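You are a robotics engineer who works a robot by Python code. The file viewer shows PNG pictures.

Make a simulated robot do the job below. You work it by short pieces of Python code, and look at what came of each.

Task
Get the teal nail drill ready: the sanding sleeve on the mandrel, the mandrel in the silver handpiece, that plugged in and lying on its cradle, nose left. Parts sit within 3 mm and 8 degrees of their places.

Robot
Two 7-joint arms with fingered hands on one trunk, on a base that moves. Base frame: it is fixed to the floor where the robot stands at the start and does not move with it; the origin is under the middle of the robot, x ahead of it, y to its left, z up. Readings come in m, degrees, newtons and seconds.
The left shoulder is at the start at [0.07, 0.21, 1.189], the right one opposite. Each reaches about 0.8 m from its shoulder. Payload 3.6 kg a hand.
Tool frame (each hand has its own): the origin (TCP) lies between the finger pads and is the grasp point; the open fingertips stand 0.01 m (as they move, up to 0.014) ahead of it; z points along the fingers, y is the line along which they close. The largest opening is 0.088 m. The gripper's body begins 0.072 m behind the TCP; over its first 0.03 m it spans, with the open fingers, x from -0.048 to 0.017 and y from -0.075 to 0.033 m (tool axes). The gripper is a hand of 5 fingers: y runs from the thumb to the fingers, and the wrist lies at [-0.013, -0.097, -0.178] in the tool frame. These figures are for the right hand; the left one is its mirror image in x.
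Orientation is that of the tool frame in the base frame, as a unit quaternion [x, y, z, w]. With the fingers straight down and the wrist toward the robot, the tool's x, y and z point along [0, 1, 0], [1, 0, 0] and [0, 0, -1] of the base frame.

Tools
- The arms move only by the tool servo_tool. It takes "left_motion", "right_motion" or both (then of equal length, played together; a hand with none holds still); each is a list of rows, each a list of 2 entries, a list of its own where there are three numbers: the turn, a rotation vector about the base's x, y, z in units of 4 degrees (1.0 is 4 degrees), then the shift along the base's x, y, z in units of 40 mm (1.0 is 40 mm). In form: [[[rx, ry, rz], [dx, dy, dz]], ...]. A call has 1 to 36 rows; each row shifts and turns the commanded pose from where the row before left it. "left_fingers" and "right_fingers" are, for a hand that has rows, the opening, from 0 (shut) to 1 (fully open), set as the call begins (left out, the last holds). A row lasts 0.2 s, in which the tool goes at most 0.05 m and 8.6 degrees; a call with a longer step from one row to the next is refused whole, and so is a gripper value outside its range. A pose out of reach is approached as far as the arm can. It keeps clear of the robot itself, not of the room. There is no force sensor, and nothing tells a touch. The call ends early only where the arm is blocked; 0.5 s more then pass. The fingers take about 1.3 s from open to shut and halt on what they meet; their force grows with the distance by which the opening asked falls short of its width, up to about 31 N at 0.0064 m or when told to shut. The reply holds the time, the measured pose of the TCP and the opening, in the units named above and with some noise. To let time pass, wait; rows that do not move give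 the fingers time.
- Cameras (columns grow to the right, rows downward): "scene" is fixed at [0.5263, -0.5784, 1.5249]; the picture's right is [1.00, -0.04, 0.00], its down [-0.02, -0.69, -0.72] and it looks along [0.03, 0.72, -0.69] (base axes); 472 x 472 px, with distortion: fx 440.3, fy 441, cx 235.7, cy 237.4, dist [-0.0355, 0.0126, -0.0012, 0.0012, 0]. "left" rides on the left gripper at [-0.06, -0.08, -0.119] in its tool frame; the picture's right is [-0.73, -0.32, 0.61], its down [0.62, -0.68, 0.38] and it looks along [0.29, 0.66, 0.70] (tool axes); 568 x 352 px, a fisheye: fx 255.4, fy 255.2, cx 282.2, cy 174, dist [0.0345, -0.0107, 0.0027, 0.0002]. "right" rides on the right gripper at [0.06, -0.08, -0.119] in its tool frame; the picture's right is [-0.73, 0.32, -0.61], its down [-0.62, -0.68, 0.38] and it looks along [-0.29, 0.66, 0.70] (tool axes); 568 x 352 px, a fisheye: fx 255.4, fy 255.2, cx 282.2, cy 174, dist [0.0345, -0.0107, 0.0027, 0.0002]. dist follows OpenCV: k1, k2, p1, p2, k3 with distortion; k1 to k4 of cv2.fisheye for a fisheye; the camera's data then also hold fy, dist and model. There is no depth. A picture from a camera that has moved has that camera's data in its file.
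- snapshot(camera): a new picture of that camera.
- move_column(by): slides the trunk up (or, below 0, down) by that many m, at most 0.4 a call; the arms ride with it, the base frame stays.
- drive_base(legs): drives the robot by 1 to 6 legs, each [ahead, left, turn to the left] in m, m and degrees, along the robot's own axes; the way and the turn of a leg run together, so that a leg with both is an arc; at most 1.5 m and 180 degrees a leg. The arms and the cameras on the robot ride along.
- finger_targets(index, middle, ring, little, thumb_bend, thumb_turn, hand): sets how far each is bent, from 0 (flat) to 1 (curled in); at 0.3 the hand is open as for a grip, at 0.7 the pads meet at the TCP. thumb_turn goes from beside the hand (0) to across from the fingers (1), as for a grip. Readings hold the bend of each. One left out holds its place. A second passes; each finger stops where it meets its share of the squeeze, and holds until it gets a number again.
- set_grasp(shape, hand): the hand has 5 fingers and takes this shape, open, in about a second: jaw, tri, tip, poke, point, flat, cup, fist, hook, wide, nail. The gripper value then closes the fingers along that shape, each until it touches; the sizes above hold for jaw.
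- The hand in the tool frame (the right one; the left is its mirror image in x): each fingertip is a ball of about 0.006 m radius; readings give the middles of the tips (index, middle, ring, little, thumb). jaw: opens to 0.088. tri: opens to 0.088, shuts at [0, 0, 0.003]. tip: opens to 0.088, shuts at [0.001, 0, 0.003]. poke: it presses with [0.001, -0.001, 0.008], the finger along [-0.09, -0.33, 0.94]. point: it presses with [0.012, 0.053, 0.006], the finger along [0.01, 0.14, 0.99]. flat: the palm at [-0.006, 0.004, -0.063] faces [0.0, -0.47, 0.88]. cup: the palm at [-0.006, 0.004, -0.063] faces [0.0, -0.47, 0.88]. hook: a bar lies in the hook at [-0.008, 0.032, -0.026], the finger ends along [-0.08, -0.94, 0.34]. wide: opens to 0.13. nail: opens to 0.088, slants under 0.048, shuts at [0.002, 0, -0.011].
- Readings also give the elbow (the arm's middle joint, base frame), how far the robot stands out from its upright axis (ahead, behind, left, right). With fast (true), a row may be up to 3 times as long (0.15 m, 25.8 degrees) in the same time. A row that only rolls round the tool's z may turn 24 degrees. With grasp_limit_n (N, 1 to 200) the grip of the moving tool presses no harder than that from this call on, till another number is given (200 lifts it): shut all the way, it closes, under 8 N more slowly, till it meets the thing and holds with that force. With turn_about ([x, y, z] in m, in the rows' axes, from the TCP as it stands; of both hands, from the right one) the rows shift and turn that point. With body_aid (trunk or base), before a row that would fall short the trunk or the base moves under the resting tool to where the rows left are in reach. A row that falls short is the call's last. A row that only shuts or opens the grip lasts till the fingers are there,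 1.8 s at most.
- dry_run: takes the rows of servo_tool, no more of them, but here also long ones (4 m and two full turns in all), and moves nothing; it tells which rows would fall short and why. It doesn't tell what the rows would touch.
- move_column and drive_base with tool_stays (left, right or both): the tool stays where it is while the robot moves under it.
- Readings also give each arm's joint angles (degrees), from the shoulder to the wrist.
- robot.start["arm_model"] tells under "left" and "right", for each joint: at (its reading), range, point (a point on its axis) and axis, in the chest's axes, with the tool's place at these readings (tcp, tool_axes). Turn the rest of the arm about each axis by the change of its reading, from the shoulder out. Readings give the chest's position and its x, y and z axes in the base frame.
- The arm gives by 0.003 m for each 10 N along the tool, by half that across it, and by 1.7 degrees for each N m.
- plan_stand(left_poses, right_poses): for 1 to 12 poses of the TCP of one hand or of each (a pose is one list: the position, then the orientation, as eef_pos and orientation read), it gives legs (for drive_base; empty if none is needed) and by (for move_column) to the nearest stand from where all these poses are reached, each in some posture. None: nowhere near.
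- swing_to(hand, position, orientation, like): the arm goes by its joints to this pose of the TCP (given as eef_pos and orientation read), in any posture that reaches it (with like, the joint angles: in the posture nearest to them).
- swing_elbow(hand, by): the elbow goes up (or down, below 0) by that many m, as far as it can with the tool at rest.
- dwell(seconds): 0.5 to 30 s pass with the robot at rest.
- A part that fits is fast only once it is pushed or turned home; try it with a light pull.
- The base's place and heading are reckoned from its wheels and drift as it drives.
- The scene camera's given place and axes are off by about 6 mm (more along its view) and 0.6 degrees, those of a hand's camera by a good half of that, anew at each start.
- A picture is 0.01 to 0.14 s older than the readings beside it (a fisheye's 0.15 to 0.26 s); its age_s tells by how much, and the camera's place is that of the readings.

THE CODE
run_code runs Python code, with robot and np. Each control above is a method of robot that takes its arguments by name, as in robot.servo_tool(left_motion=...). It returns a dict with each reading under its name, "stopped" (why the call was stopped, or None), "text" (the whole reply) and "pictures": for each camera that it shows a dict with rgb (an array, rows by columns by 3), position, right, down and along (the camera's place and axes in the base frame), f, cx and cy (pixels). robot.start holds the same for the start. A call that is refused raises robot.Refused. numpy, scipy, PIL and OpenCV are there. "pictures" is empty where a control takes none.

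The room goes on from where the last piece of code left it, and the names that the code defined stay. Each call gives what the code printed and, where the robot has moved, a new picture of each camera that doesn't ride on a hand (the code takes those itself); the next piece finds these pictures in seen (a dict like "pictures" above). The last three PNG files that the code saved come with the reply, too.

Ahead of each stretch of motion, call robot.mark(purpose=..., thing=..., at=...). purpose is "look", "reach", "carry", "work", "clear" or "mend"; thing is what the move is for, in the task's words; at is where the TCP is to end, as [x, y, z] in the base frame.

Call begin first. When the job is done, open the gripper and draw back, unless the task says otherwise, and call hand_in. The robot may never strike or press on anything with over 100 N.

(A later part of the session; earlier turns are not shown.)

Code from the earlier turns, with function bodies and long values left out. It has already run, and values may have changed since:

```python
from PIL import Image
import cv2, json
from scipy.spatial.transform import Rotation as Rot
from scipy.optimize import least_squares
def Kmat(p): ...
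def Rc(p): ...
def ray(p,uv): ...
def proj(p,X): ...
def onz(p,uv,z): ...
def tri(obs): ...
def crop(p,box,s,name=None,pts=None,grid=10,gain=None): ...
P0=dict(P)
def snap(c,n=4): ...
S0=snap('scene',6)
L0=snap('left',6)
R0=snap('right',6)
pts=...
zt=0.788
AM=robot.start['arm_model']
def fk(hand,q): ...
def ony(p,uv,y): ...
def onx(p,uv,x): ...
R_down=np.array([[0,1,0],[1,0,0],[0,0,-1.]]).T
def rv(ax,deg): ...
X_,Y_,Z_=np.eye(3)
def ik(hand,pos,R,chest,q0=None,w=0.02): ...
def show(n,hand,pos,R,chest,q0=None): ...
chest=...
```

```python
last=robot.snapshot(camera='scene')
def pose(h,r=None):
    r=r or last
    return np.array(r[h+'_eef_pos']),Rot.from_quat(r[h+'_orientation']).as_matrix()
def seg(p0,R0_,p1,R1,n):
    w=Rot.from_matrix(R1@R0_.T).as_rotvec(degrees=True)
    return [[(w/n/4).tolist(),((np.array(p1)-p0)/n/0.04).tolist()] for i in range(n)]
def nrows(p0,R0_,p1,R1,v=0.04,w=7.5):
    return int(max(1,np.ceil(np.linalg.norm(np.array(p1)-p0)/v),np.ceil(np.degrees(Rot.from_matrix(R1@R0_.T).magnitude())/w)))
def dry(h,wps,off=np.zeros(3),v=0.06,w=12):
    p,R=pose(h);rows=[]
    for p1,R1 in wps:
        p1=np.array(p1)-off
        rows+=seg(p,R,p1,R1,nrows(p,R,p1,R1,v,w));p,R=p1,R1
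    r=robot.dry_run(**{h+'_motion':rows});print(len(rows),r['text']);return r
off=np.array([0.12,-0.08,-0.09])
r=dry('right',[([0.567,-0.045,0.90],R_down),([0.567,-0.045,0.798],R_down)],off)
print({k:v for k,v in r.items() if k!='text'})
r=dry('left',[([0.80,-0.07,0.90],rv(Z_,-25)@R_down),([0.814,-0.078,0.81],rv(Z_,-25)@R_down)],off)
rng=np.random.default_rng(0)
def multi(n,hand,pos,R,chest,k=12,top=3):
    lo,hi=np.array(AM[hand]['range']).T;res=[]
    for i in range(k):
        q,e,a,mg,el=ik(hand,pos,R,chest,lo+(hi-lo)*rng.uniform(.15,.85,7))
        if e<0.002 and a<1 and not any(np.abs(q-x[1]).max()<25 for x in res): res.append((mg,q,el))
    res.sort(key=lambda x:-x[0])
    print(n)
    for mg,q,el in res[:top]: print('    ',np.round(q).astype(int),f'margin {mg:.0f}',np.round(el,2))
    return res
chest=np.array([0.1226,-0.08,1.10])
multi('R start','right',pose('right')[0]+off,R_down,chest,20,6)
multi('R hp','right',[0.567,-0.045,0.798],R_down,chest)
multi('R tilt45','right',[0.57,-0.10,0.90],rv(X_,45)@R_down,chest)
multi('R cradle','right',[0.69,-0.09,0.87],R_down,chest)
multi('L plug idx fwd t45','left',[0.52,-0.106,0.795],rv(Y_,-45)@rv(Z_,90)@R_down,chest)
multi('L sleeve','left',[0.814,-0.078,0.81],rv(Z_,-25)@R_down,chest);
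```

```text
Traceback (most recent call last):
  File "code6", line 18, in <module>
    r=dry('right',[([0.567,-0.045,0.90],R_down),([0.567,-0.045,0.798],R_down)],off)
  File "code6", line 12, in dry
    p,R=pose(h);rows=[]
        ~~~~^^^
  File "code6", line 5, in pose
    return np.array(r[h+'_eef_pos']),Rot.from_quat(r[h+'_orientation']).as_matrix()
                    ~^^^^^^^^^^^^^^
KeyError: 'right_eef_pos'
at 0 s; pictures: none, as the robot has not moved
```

```python
print(last.keys())
last=robot.start
off=np.array([0.12,-0.08,-0.09])
r=dry('right',[([0.567,-0.045,0.90],R_down),([0.567,-0.045,0.798],R_down)],off)
print({k:v for k,v in r.items() if k!='text'})
r=dry('left',[([0.80,-0.07,0.90],rv(Z_,-25)@R_down),([0.814,-0.078,0.81],rv(Z_,-25)@R_down)],off)
rng=np.random.default_rng(0)
def multi(n,hand,pos,R,chest,k=12,top=3):
    lo,hi=np.array(AM[hand]['range']).T;res=[]
    for i in range(k):
        q,e,a,mg,el=ik(hand,pos,R,chest,lo+(hi-lo)*rng.uniform(.15,.85,7))
        if e<0.002 and a<1 and not any(np.abs(q-x[1]).max()<25 for x in res): res.append((mg,q,el))
    res.sort(key=lambda x:-x[0])
    print(n)
    for mg,q,el in res[:top]: print('    ',np.round(q).astype(int),f'margin {mg:.0f}',np.round(el,2))
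    return res
chest=np.array([0.1226,-0.08,1.10])
multi('R start','right',pose('right')[0]+off,R_down,chest,20,6)
multi('R hp','right',[0.567,-0.045,0.798],R_down,chest)
multi('R tilt45','right',[0.57,-0.10,0.90],rv(X_,45)@R_down,chest)
multi('R cradle','right',[0.69,-0.09,0.87],R_down,chest)
multi('L plug idx fwd t45','left',[0.52,-0.106,0.795],rv(Y_,-45)@rv(Z_,90)@R_down,chest)
multi('L sleeve','left',[0.814,-0.078,0.81],rv(Z_,-25)@R_down,chest);
```

```text
dict_keys(['stopped', 'text', 'taken', 'pictures'])
7 right hand would fall short: row 4, 5, 6, 7 (row 4: joint 1, 2 at its end (1 is at the shoulder); short by 0.049 m and 0.0 degrees; another posture of the arm reaches the last pose; with body_aid the robot looks for a place from which the rows are in reach)
right fingertips at the last pose, as now bent (base frame): [[0.495, 0.04, 0.887], [0.496, 0.026, 0.886], [0.496, 0.012, 0.889], [0.494, -0.001, 0.905], [0.396, 0.035, 0.888]]
{'stopped': None, 'right hand would fall short': 'row 4, 5, 6, 7 (row 4: joint 1, 2 at its end (1 is at the shoulder); short by 0.049 m and 0.0 degrees; another posture of the arm reaches the last pose; with body_aid the robot looks for a place from which the rows are in reach)', 'right fingertips at the last pose, as now bent (base frame)': [[0.495, 0.04, 0.887], [0.496, 0.026, 0.886], [0.496, 0.012, 0.889], [0.494, -0.001, 0.905], [0.396, 0.035, 0.888]], 'pictures': {}}
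6 every row is in reach
left fingertips at the last pose, as now bent (base frame): [[0.736, -0.023, 0.899], [0.743, -0.011, 0.898], [0.749, 0.002, 0.901], [0.753, 0.014, 0.917], [0.649, 0.023, 0.9]]
R start
     [-27 128  36 122  86 -54  64] margin 19 [ 0.3  -0.52  1.27]
     [ -27  128   35  122  -94   53 -116] margin 19 [ 0.3  -0.52  1.27]
     [ 129   63 -115  122 -102   70 -119] margin 11 [ 0.32 -0.55  1.19]
     [ 128   63 -114  122   78  -71   61] margin 10 [ 0.32 -0.55  1.19]
R hp
     [ 102    5 -126  111   50  -68  123] margin 13 [ 0.49 -0.29  1.15]
R tilt45
     [  55   50  -69  131 -145   53  -80] margin 13 [ 0.37 -0.51  0.98]
     [ 57  51 -72 131  35 -52 102] margin 13 [ 0.38 -0.51  0.99]
R cradle
     [ 105   16 -119   95 -118   60  -88] margin 21 [ 0.48 -0.35  1.17]
     [ 102   17 -115   95   60  -62   91] margin 19 [ 0.49 -0.35  1.15]
L plug idx fwd t45
L sleeve
     [ 75   6 -82  45  64 -48  18] margin 29 [0.49 0.13 1.03]
     [ 64   1 -50  45  39 -59   8] margin 22 [0.47 0.11 0.98]
at 0 s; pictures: scene
```

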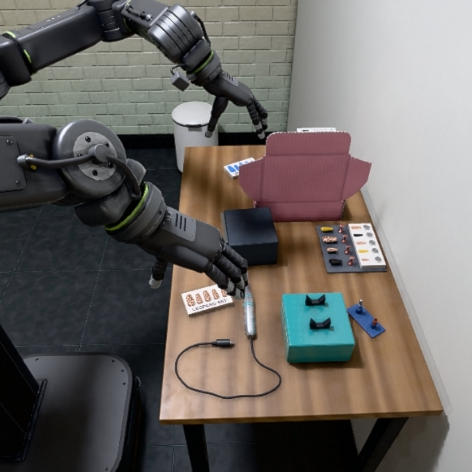

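```python
qRn=[100,10,-118,105,55,-62,105];qLn=[72,10,-85,60,55,-50,20]
keys=[('Lsl','left',[0.814,-0.078,0.808],rv(Z_,-25)@R_down,qLn),
('Rhp','right',[0.567,-0.05,0.798],R_down,qRn),
('Rcr','right',[0.69,-0.10,0.87],R_down,qRn),
('Rt','right',[0.60,-0.11,0.92],rv(X_,40)@R_down,[57,51,-72,131,35,-52,102]),
('Lt','left',[0.60,-0.03,0.985],rv(X_,-50)@R_down,[57,51,-72,131,35,-52,102]),
('Lpl','left',[0.52,-0.106,0.795],rv(Y_,-30)@rv(Z_,-90)@R_down,[56,18,-90,110,30,-50,0])]
for cx in [0.11,0.13]:
  for cy in [-0.03,-0.06]:
    for cz in [1.08,1.12,1.16]:
        s=f'{cx} {cy} {cz}: '
        for n,h,p,R,q0 in keys:
            q,e,a,mg,el=ik(h,p,R,np.array([cx,cy,cz]),q0)
            s+=f'{n} {mg:.0f}(q4 {q[3]:.0f}{"!" if e>0.002 else ""}) '
        print(s)
```

```text
0.11 -0.03 1.08: Lsl 12(q4 19) Rhp 14(q4 118) Rcr 19(q4 98) Rt 19(q4 125) Lt 20(q4 124) Lpl 24(q4 120) 
0.11 -0.03 1.12: Lsl 9(q4 11!) Rhp 12(q4 115) Rcr 19(q4 97) Rt 20(q4 124) Lt 20(q4 124) Lpl 28(q4 116) 
0.11 -0.03 1.16: Lsl 9(q4 11!) Rhp 10(q4 110) Rcr 20(q4 94) Rt 23(q4 121) Lt 22(q4 122) Lpl 29(q4 111) 
0.11 -0.06 1.08: Lsl 22(q4 33) Rhp 14(q4 114) Rcr 19(q4 95) Rt 19(q4 125) Lt 19(q4 125) Lpl 20(q4 124) 
0.11 -0.06 1.12: Lsl 17(q4 24) Rhp 12(q4 111) Rcr 19(q4 94) Rt 21(q4 123) Lt 19(q4 125) Lpl 24(q4 120) 
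0.11 -0.06 1.16: Lsl 9(q4 11!) Rhp 11(q4 107) Rcr 19(q4 92) Rt 23(q4 121) Lt 21(q4 123) Lpl 29(q4 115) 
0.13 -0.03 1.08: Lsl 22(q4 41) Rhp 13(q4 122) Rcr 19(q4 103) Rt 14(q4 130) Lt 16(q4 128) Lpl 20(q4 124) 
0.13 -0.03 1.12: Lsl 19(q4 34) Rhp 11(q4 118) Rcr 19(q4 102) Rt 16(q4 128) Lt 16(q4 128) Lpl 24(q4 120) 
0.13 -0.03 1.16: Lsl 12(q4 20) Rhp 9(q4 114) Rcr 18(q4 99) Rt 19(q4 125) Lt 17(q4 127) Lpl 27(q4 115) 
0.13 -0.06 1.08: Lsl 28(q4 47) Rhp 13(q4 118) Rcr 19(q4 100) Rt 15(q4 129) Lt 15(q4 129) Lpl 17(q4 127) 
0.13 -0.06 1.12: Lsl 26(q4 42) Rhp 11(q4 115) Rcr 18(q4 99) Rt 16(q4 128) Lt 15(q4 129) Lpl 21(q4 123) 
0.13 -0.06 1.16: Lsl 22(q4 34) Rhp 9(q4 110) Rcr 18(q4 97) Rt 19(q4 125) Lt 16(q4 128) Lpl 26(q4 118)
at 0 s; pictures: none, as the robot has not moved
```

```python
def upd(r,quiet=False):
    global last
    last=r
    if not quiet:
        print('stopped:',r['stopped'],'t',r['time'])
        for h in ['left','right']:
            print(h,r[h+'_eef_pos'],r[h+'_orientation'],'gap',r[h+'_finger_gap'],'q',r[h+'_joint angles'])
    return r
robot.mark(purpose='reach',thing='sanding sleeve',at=[0.814,-0.078,0.81])
r=upd(robot.drive_base(legs=[[0.123,-0.055,0]]))
print(r['robot x, y, heading'],r['chest position'])
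r=upd(robot.move_column(by=-0.09))
r=upd(robot.set_grasp(shape='tri',hand='left'))
print(r['text'])
S1=snap('scene',4);L1=snap('left',4);R1=snap('right',4)
crop(L1,(0,0,568,352),2,'a.png',grid=50);crop(R1,(0,0,568,352),2,'b.png',grid=50)
```

```text
stopped: None t 2.2
left [0.6698, 0.0968, 1.0904] [0.707, 0.707, -0.001, 0.0] gap 0.0876 q [99.4, 46.9, -86.8, 110.6, 66.2, -81.0, 65.1]
right [0.6101, -0.2893, 1.1196] [0.708, 0.707, -0.001, -0.001] gap 0.0876 q [-20.1, 134.8, 25.6, 122.6, 90.3, -45.2, 64.1]
[0.1245, -0.0538, 0.0] [0.1259, -0.0556, 1.1892]
stopped: None t 3.9
left [0.6701, 0.0976, 1.0011] [0.707, 0.707, -0.001, 0.0] gap 0.0876 q [99.3, 46.9, -86.9, 110.7, 66.0, -80.8, 65.2]
right [0.6101, -0.289, 1.0299] [0.708, 0.707, -0.001, -0.001] gap 0.0876 q [-20.1, 134.7, 25.6, 122.8, 90.0, -45.2, 64.3]
stopped: None t 4.8
left [0.6714, 0.0982, 0.9999] [0.707, 0.707, -0.002, -0.001] gap 0.0862 q [99.2, 46.9, -86.9, 110.7, 66.0, -80.8, 65.2]
right [0.6112, -0.29, 1.0289] [0.708, 0.707, -0.001, -0.001] gap 0.0876 q [-20.3, 134.8, 25.5, 122.8, 89.9, -45.1, 64.4]
time: 4.8
left_eef_pos: [0.6714, 0.0982, 0.9999]
left_orientation: [0.707, 0.707, -0.002, -0.001]
left_finger_gap: 0.0862
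left_shape: tri
left_bend: [0.31, 0.3, 0.93, 0.92, 0.3, 0.97]
left_fingertips: [[-0.0068, 0.0493, 0.0012], [0.0075, 0.0502, 0.0032], [0.0207, -0.0063, -0.0443], [0.0307, -0.0076, -0.0471], [-0.0004, -0.0501, 0.001]]
left_joint angles: [99.2, 46.9, -86.9, 110.7, 66.0, -80.8, 65.2]
left_elbow: [0.4203, 0.3591, 1.1411]
right_eef_pos: [0.6112, -0.29, 1.0289]
right_orientation: [0.708, 0.707, -0.001, -0.001]
right_finger_gap: 0.0876
right_shape: jaw
right_bend: [0.3, 0.3, 0.3, 0.3, 0.3, 0.97]
right_fingertips: [[0.0052, 0.0487, 0.0026], [-0.0086, 0.0503, 0.0035], [-0.0231, 0.0496, 0.0002], [-0.0359, 0.0478, -0.0167], [-0.0006, -0.0499, 0.001]]
right_joint angles: [-20.3, 134.8, 25.5, 122.8, 89.9, -45.1, 64.4]
right_elbow: [0.2957, -0.4743, 1.3013]
trunk travel left (down, up): [-0.635, 0.305]
robot x, y, heading: [0.1245, -0.0538, 0.0]
stands out: [0.611, 0.267, 0.478, 0.497]
chest position: [0.127, -0.0562, 1.1011]
chest axes: [[1.0, -0.0005, -0.0026], [0.0005, 1.0, 0.0002], [0.0026, -0.0002, 1.0]]
at 5 s; pictures: scene, a.png, b.png
```

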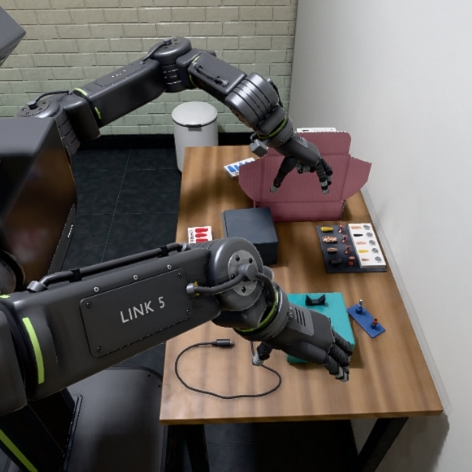

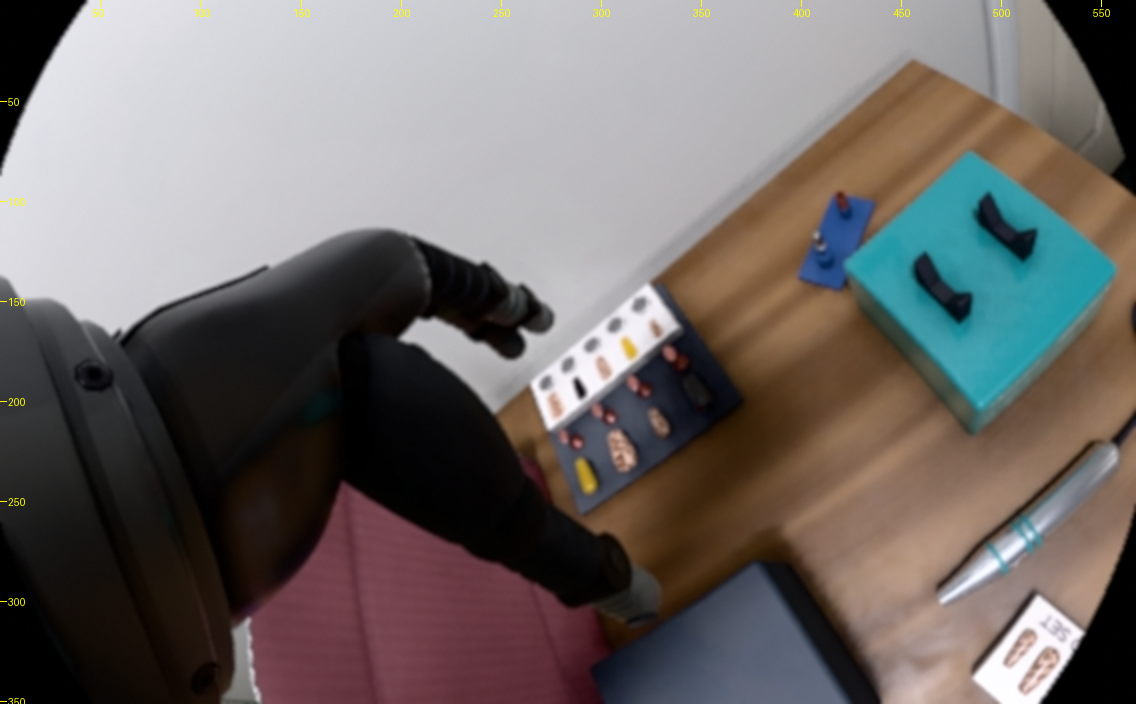

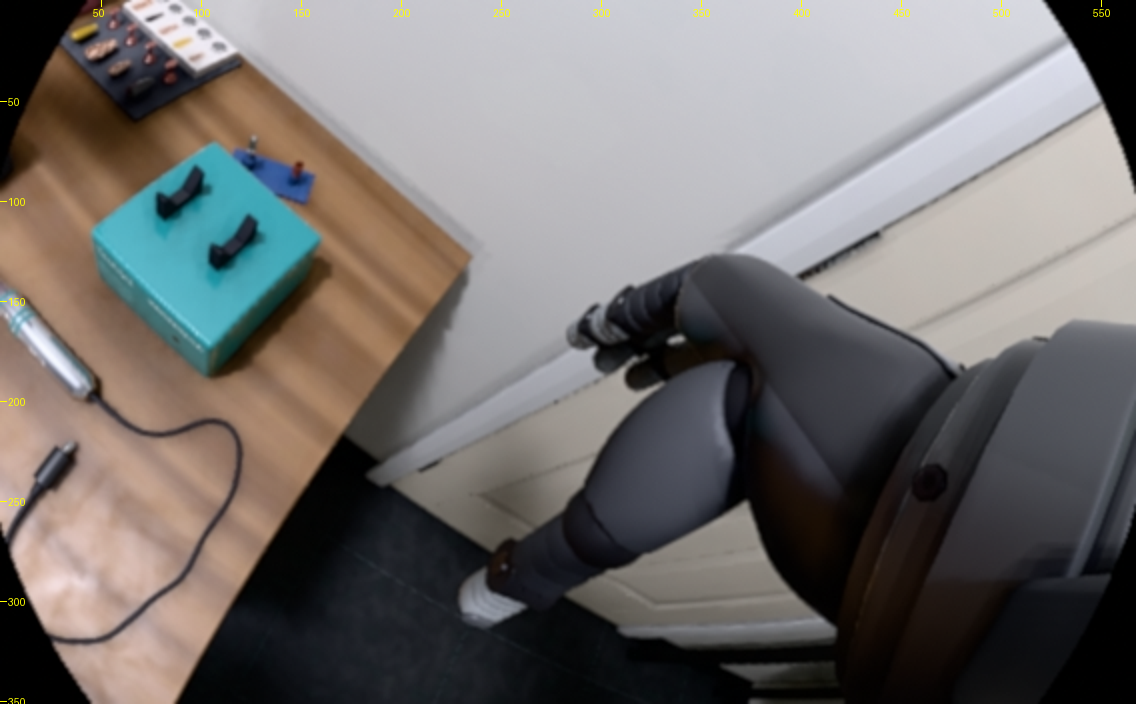

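```python
CMD={h:pose(h) for h in ['left','right']}
def pathrows(p,R,wps,v=0.04,w=7.5):
    rows=[]
    for p1,R1 in wps:
        p1=np.array(p1,float)
        rows+=seg(p,R,p1,R1,nrows(p,R,p1,R1,v,w));p,R=p1,R1
    return rows,p,R
def go(h,wps,fingers=None,v=0.04,w=7.5,hold=0,quiet=False,**kw):
    p,R=CMD[h]
    rows,p,R=pathrows(p,R,wps,v,w)
    rows+=[[[0,0,0],[0,0,0]]]*hold
    a={h+'_motion':rows}
    if fingers is not None: a[h+'_fingers']=fingers
    r=robot.servo_tool(**a,**kw);upd(r,True)
    CMD[h]=(p,R)
    pm,Rm=pose(h)
    if not quiet:
        print(h,'rows',len(rows),'stopped',r['stopped'],'pos',pm,'err mm',np.round((pm-p)*1000,1),'deg',np.round(Rot.from_matrix(Rm@R.T).as_rotvec(degrees=True),2),'gap',r[h+'_finger_gap'],'q',r[h+'_joint angles'])
        extra=[k for k in r if k not in robot.start]
        if extra: print({k:r[k] for k in extra})
    return r
RL=rv(Z_,-25)@R_down
r=go('left',[([0.782,-0.012,0.885],RL)],fingers=0.3)
print(last['left_fingertips'],last['left_bend'])
L2=snap('left',6);L2['tool']=pose('left');L1['tool']=None
crop(L2,(0,0,568,352),2,'a.png',grid=50)
print(proj(L2,[[0.7922,-0.0394,0.8282],[0.8143,-0.0775,0.8154]]))
c=proj(L2,[0.803,-0.058,0.81]).astype(int)
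crop(L2,(c[0]-50,c[1]-55,c[0]+50,c[1]+55),10,'b.png')
```

```text
left rows 5 stopped None pos [ 0.7789 -0.011   0.8864] err mm [-3.1  1.   1.4] deg [ 0.03 -0.25  0.09] gap 0.0258 q [89.0, 23.2, -94.8, 73.9, 70.8, -51.9, 33.4]
{"left joints allow a turn about the tool's z of": [60.0, -90.0]}
[[-0.0074, 0.0181, 0.004], [0.0072, 0.0194, 0.0035], [0.0217, -0.0068, -0.0475], [0.0298, -0.007, -0.0524], [-0.0004, -0.0198, 0.002]] [0.58, 0.58, 0.95, 0.96, 0.58, 1.0]
[[337.6355 202.1881]
 [347.2341 160.1863]]
at 7 s; pictures: scene, a.png, b.png
```

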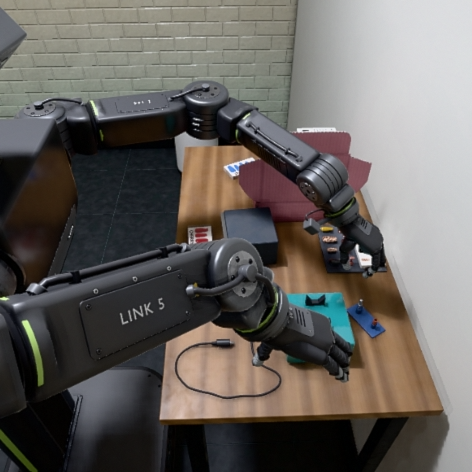

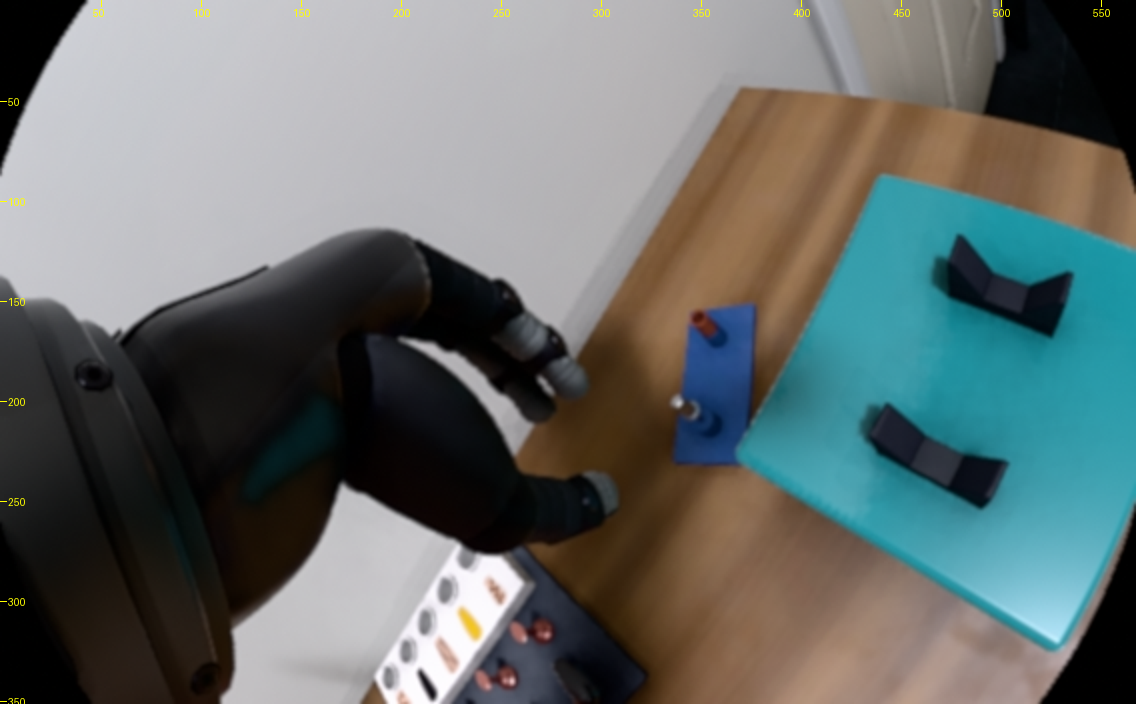

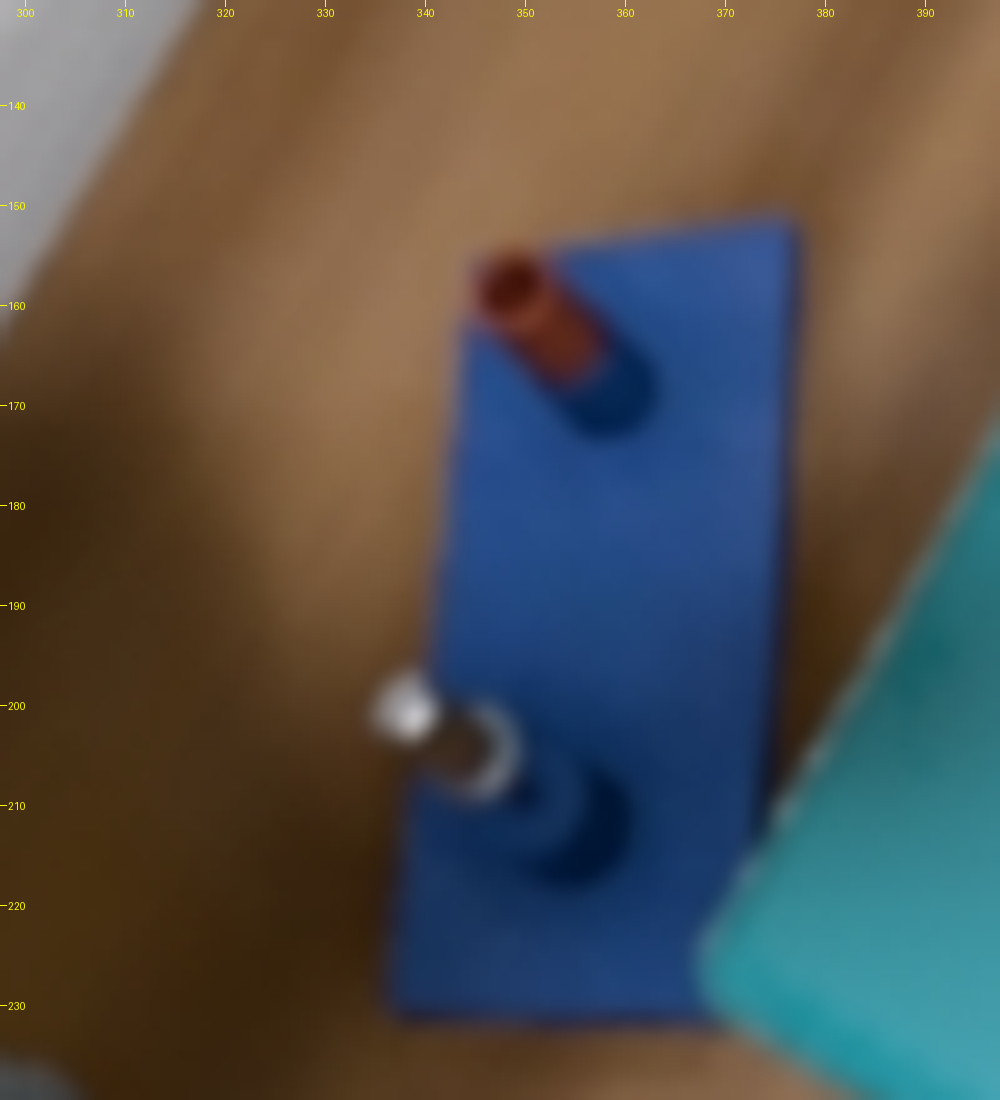

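```python
def rd(n=3,show=True):
    out=[]
    for i in range(n):
        r=robot.dwell(seconds=0.5);upd(r,True);out.append(r)
        if show: print(r['time'],r['left_eef_pos'],r['left_orientation'],r['right_eef_pos'],r['chest position'],r['left_joint angles'])
    return out
o=rd(3)
L2b=snap('left',6)
print(L2['position'],L2b['position'])
print(Rot.from_matrix(Rc(L2b)@Rc(L2).T).as_rotvec(degrees=True))
def shift(pa,pb,box):
    x0,y0,x1,y1=box
    a=cv2.cvtColor(pa['rgb'],cv2.COLOR_RGB2GRAY).astype(np.float32)[y0:y1,x0:x1]
    b=cv2.cvtColor(pb['rgb'],cv2.COLOR_RGB2GRAY).astype(np.float32)[y0:y1,x0:x1]
    W=np.eye(2,3,dtype=np.float32)
    cc,W=cv2.findTransformECC(a,b,W,cv2.MOTION_TRANSLATION,(3,100,1e-6),None,1)
    return W[:,2],cc
print(shift(L2,L2b,(325,140,385,240)),shift(L2,L2b,(420,100,550,270)))
```

```text
7.7 [0.7789, -0.011, 0.8865] [0.843, 0.538, 0.002, 0.001] [0.6111, -0.2904, 1.0287] [0.1268, -0.0557, 1.0989] [89.0, 23.2, -94.7, 73.9, 70.8, -51.9, 33.4]
8.2 [0.7789, -0.0111, 0.8865] [0.843, 0.538, 0.002, 0.001] [0.6111, -0.2904, 1.0287] [0.1268, -0.0557, 1.0989] [89.0, 23.2, -94.7, 73.9, 70.8, -51.9, 33.4]
8.7 [0.7788, -0.0111, 0.8865] [0.843, 0.538, 0.002, 0.001] [0.6111, -0.2904, 1.0287] [0.1268, -0.0557, 1.0989] [89.0, 23.2, -94.7, 73.9, 70.8, -51.9, 33.4]
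[ 0.6807 -0.0324  1.0042] [ 0.6807 -0.0325  1.0043]
[-0.0103  0.0185 -0.0108]
(array([ 0.1894, -0.3478], dtype=float32), 0.9796665368907536) (array([-0.7104, -0.7398], dtype=float32), 0.9969983991144226)
at 9 s; pictures: scene
```

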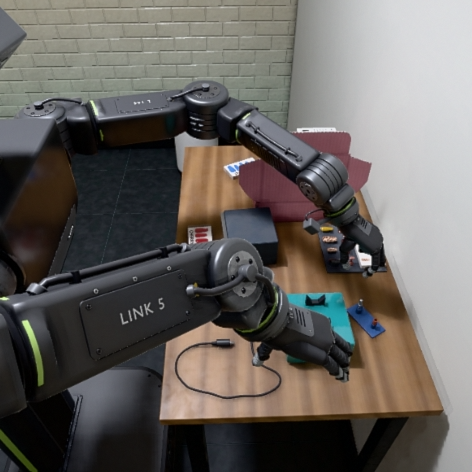

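```python
L2=L2b;L2['tool']=pose('left')
def mv(h,wps,**kw):
    CMD[h]=pose(h)   # aim relative to the measured pose
    return go(h,wps,**kw)
r=mv('left',[([0.813,-0.076,0.846],RL)],fingers=0.26,v=0.03,hold=2)
L3=snap('left',6);L3['tool']=pose('left');S3=snap('scene',4)
print(last['left_fingertips'])
c=proj(L3,[0.803,-0.058,0.81]).astype(int)
crop(L3,(0,0,568,352),2,'a.png',grid=50)
crop(L3,(c[0]-55,c[1]-60,c[0]+55,c[1]+60),9,'b.png',gain=0.7)
crop(L2,(300,130,400,240),10,'c.png',gain=0.7)
```

```text
left rows 5 stopped None pos [ 0.8136 -0.0763  0.8441] err mm [ 0.6 -0.3 -1.9] deg [ 0.07  0.32 -0.16] gap 0.0233 q [83.3, 5.3, -93.0, 48.3, 72.9, -48.3, 24.5]
{"left joints allow a turn about the tool's z of": [30.0, -50.0]}
[[-0.0064, 0.0168, 0.0032], [0.0073, 0.0166, 0.0023], [0.0211, -0.0062, -0.0461], [0.031, -0.007, -0.0515], [0.0003, -0.0188, 0.002]]
at 10 s; pictures: scene, a.png, b.png, c.png
```

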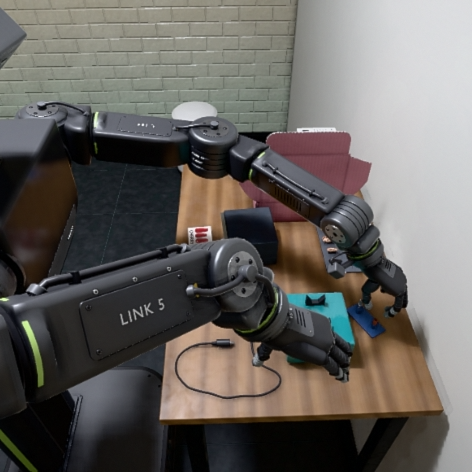

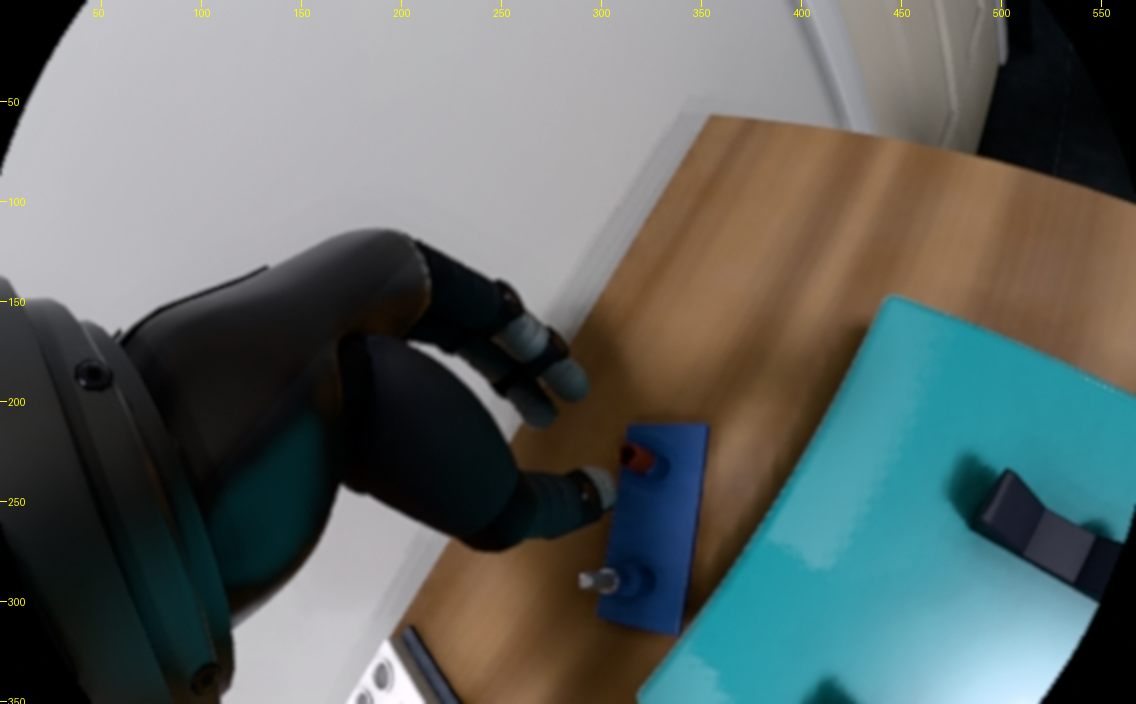

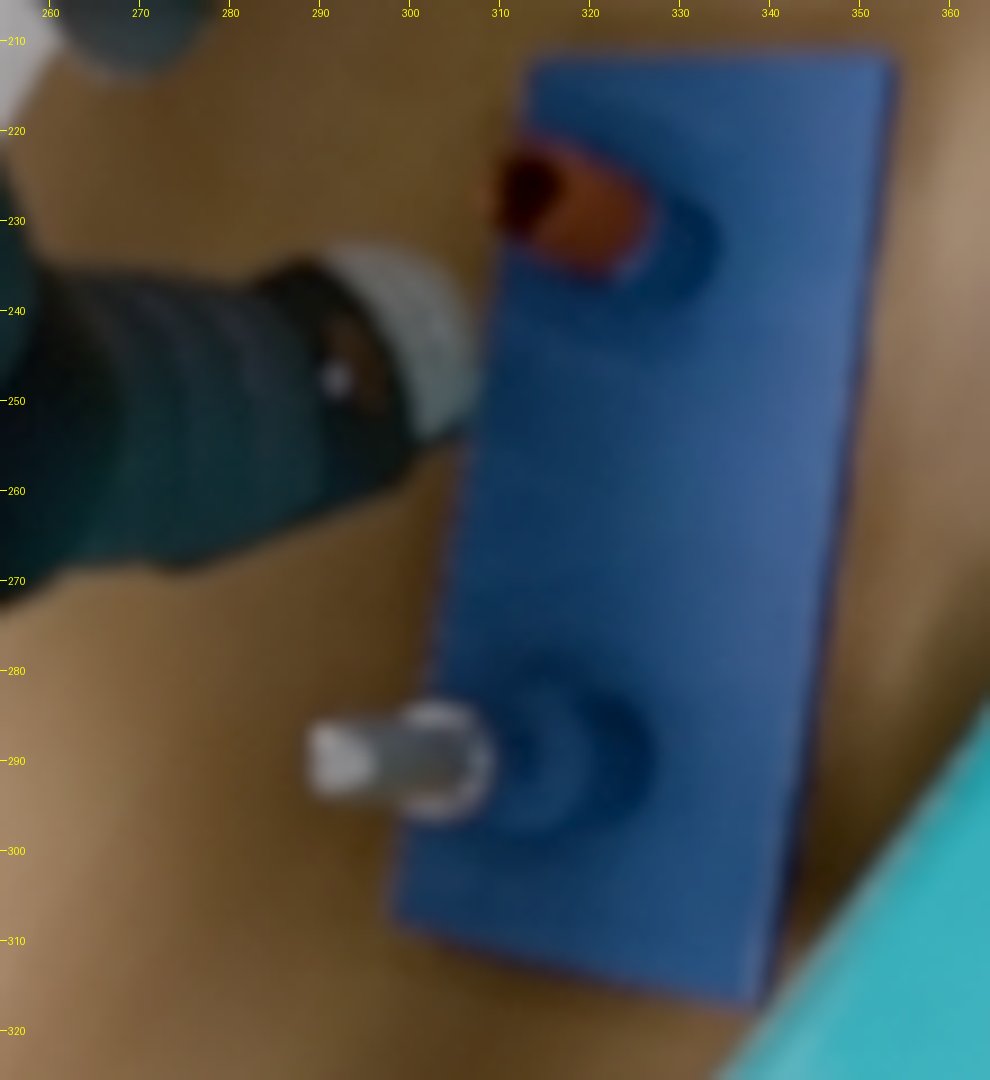

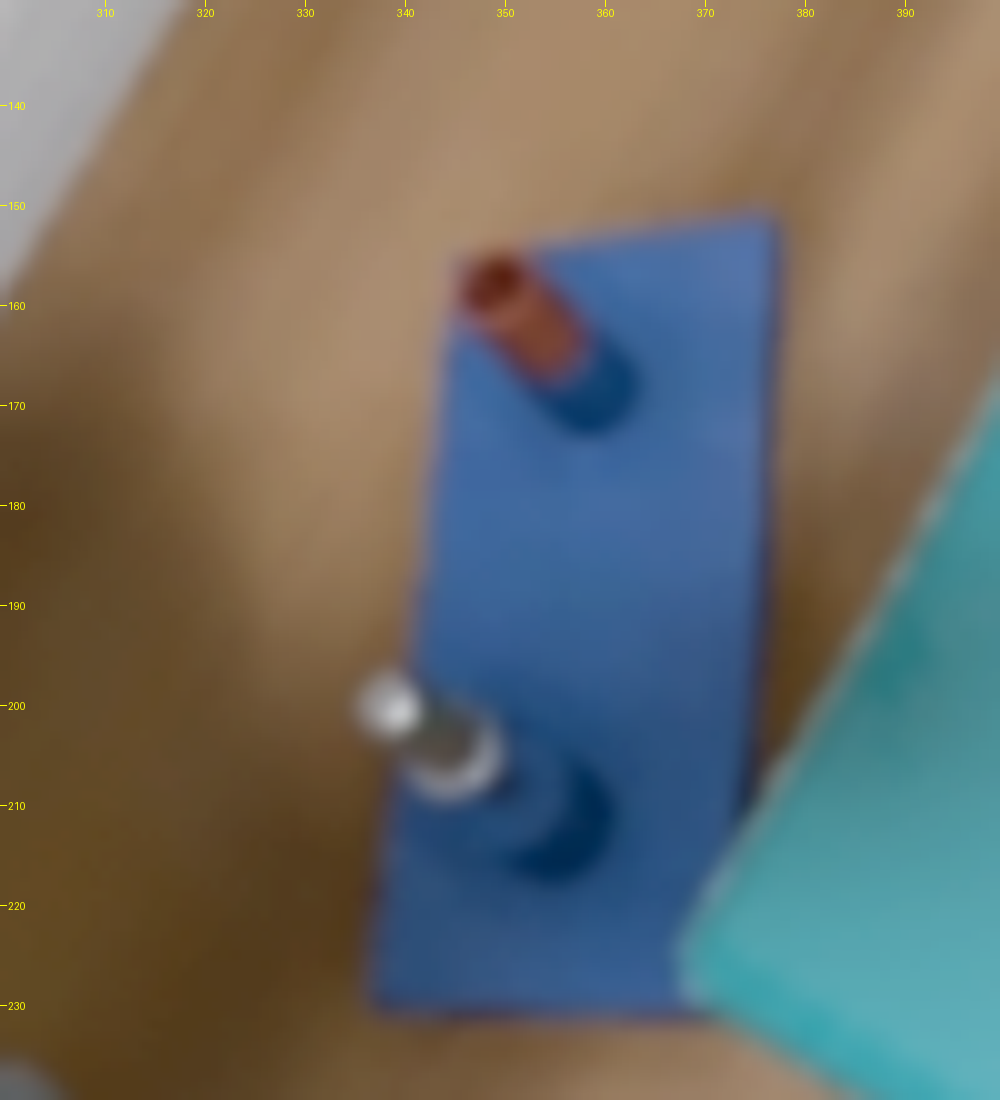

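```python
pts2={
'mand_top':[(L2,(338.6,200.0)),(L3,(292.3,290.0))],
'mand_flange':[(L2,(344.3,204.3)),(L3,(303.2,290.0))],
'sleeve_top':[(L2,(349.0,158.0)),(L3,(313.0,226.4))],
'plate_a':[(L2,(377.5,150.5)),(L3,(354,211))],
'plate_c':[(L2,(336,230.5)),(L3,(297.3,308.5))],
}
for k,v in pts2.items(): print(k,*tri(v))
def circ3(p,C,r,n=None,N=24):
    C=np.array(C,float)
    if n is None: n=C-p['position']
    n=np.array(n,float);n/=np.linalg.norm(n);a=np.cross(n,[0.3,0.5,0.81]);a/=np.linalg.norm(a);b=np.cross(n,a)
    t=np.linspace(0,2*np.pi,N,endpoint=False)
    return proj(p,C+r*(np.outer(np.cos(t),a)+np.outer(np.sin(t),b)))
pt,Rt=L3['tool'];ft=np.array(last['left_fingertips'])
ft=np.array([[-0.0068,0.017,0.003],[0.0073,0.0168,0.003],[0,-0.0185,0.002]])
crop(L3,(240,160,330,270),10,'a.png',gain=0.55,pts=np.vstack([circ3(L3,pt+Rt@f,0.006) for f in ft]))
print(Rt.T@(L3['position']-pt))
crop(L1,(385,65,568,235),6,'b.png',gain=0.8)
crop(R1,(30,55,170,200),8,'c.png',gain=0.8)
```

```text
mand_top [ 0.7961 -0.0417  0.8232] [[-0.5, -0.2], [0.6, 0.3]]
mand_flange [ 0.7971 -0.0416  0.8095] [[-0.2, -0.1], [0.2, 0.1]]
sleeve_top [ 0.8183 -0.0817  0.8097] [[-0.4, -0.2], [0.5, 0.3]]
plate_a [ 0.8101 -0.1068  0.784 ] [[-0.4, -0.1], [0.5, 0.2]]
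plate_c [ 0.8052 -0.0165  0.7834] [[-0.2, -0.1], [0.3, 0.1]]
[-0.0616 -0.0778 -0.1183]
at 10 s; pictures: a.png, b.png, c.png
```

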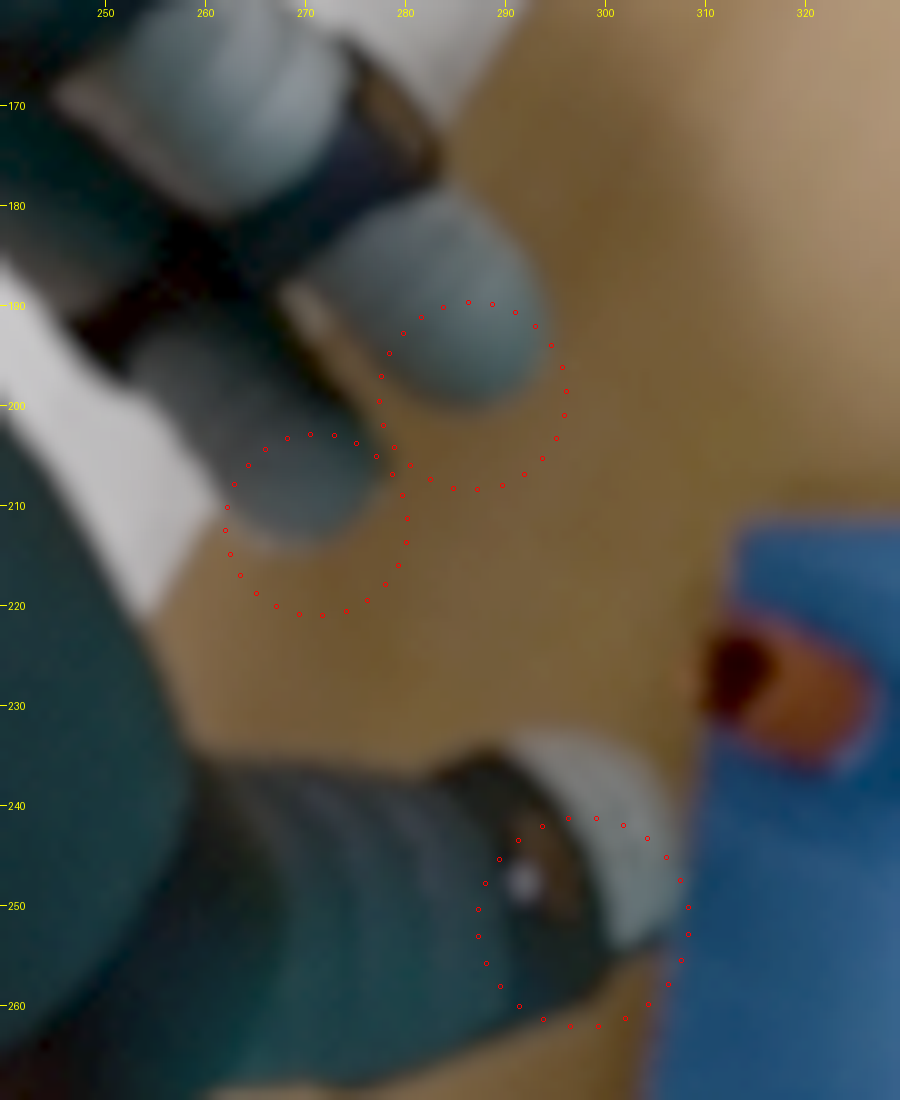

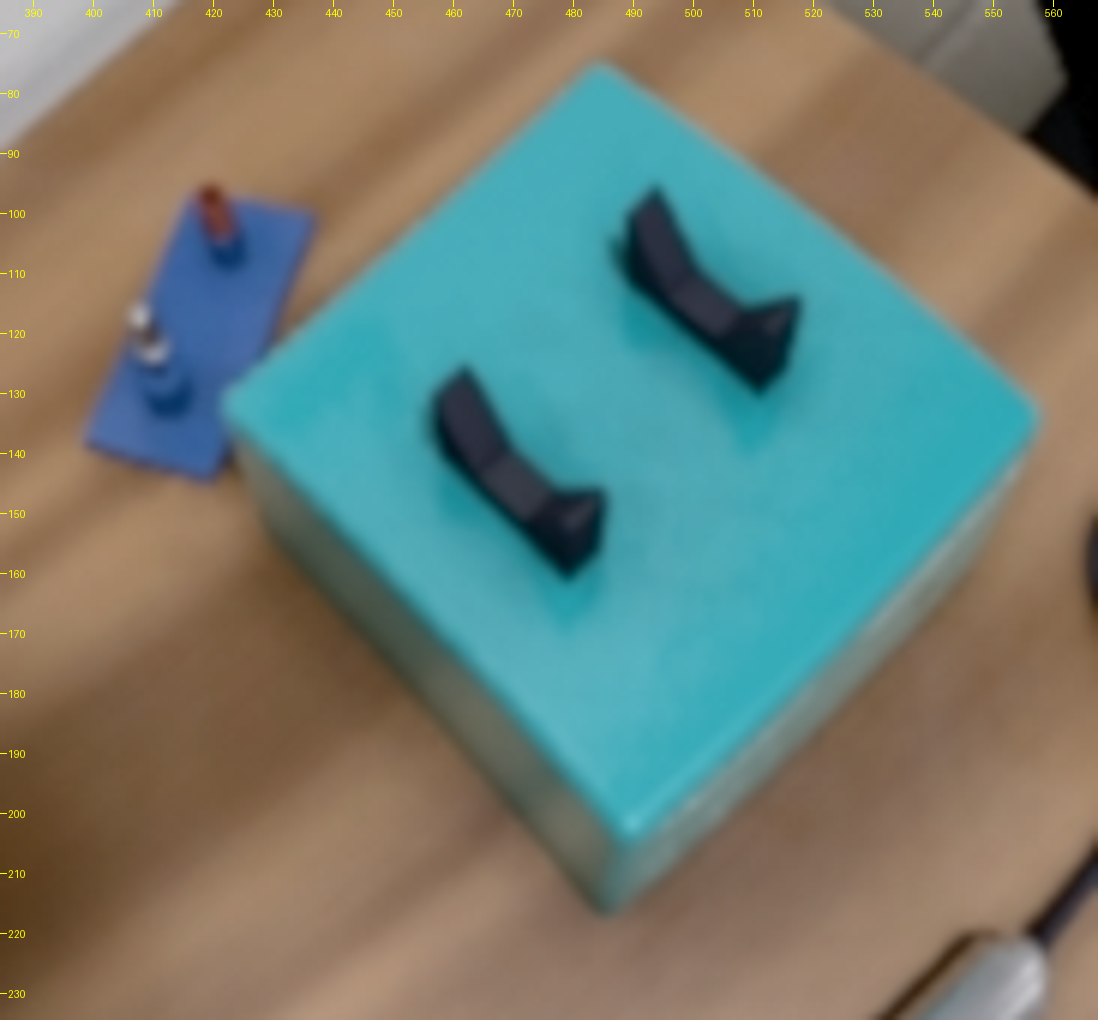

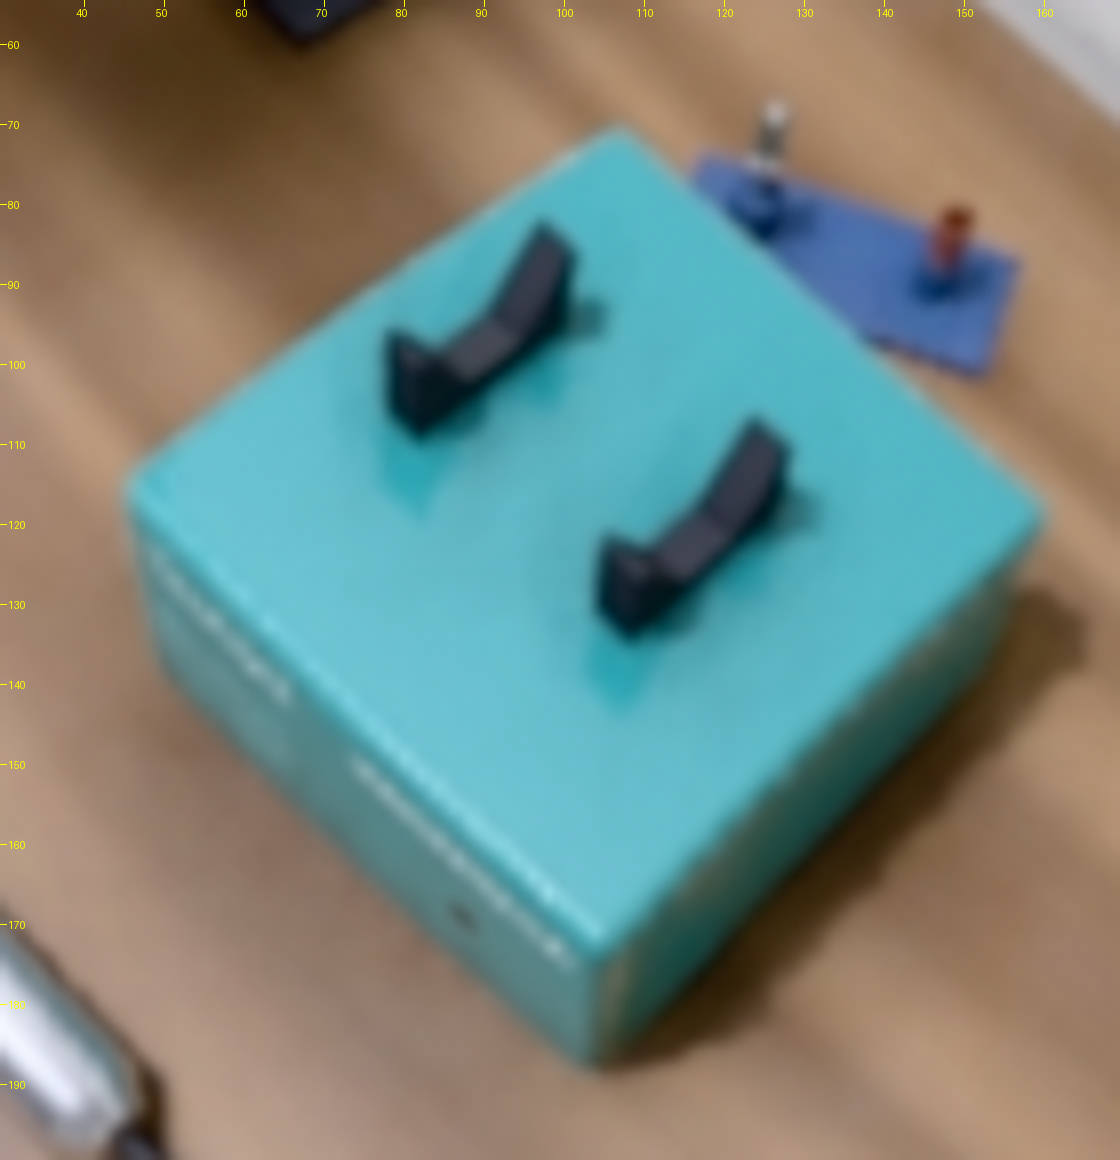

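```python
crop(L2,(420,80,568,265),6,'a.png',gain=0.7)
crop(L3,(430,140,568,320),6,'b.png',gain=0.7)
ims=[crop(L0,(240,130,345,325),5,gain=0.55),crop(R0,(220,140,335,325),5,gain=0.55)]
W=Image.new('RGB',(ims[0].width+ims[1].width,ims[0].height));W.paste(ims[0],(0,0));W.paste(ims[1],(ims[0].width,0));W.save('c.png')
for P_,h in [(L0,'left'),(R0,'right')]:
    p,R=pose(h,robot.start)
    print(h,proj(P_,[p+R@np.array(f) for f in robot.start[h+'_fingertips']]))
    print(R.T@(P_['position']-p),R.T@Rc(P_))
for P_ in [L2,L3]:
    p,R=P_['tool'];print(R.T@(P_['position']-p),R.T@Rc(P_))
```

```text
left [[271.8241 164.8447]
 [258.0015 176.7358]
 [243.2675 187.8195]
 [216.902  193.0815]
 [322.1566 299.9248]]
[-0.0605 -0.0781 -0.1192] [[-0.725   0.6243  0.2909]
 [-0.3238 -0.6818  0.656 ]
 [ 0.6079  0.3814  0.6965]]
right [[292.6911 168.0427]
 [305.7242 178.7745]
 [321.6662 189.6245]
 [349.0283 193.8977]
 [244.948  301.7849]]
[ 0.0612 -0.0783 -0.1195] [[-0.7256 -0.6249 -0.288 ]
 [ 0.3235 -0.6793  0.6587]
 [-0.6073  0.3848  0.6951]]
[-0.0605 -0.0795 -0.1182] [[-0.7249  0.6257  0.2882]
 [-0.3241 -0.6789  0.6588]
 [ 0.6079  0.3842  0.6949]]
[-0.0616 -0.0778 -0.1183] [[-0.7268  0.6233  0.2886]
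 [-0.3237 -0.6814  0.6564]
 [ 0.6057  0.3837  0.697 ]]
at 10 s; pictures: a.png, b.png, c.png
```

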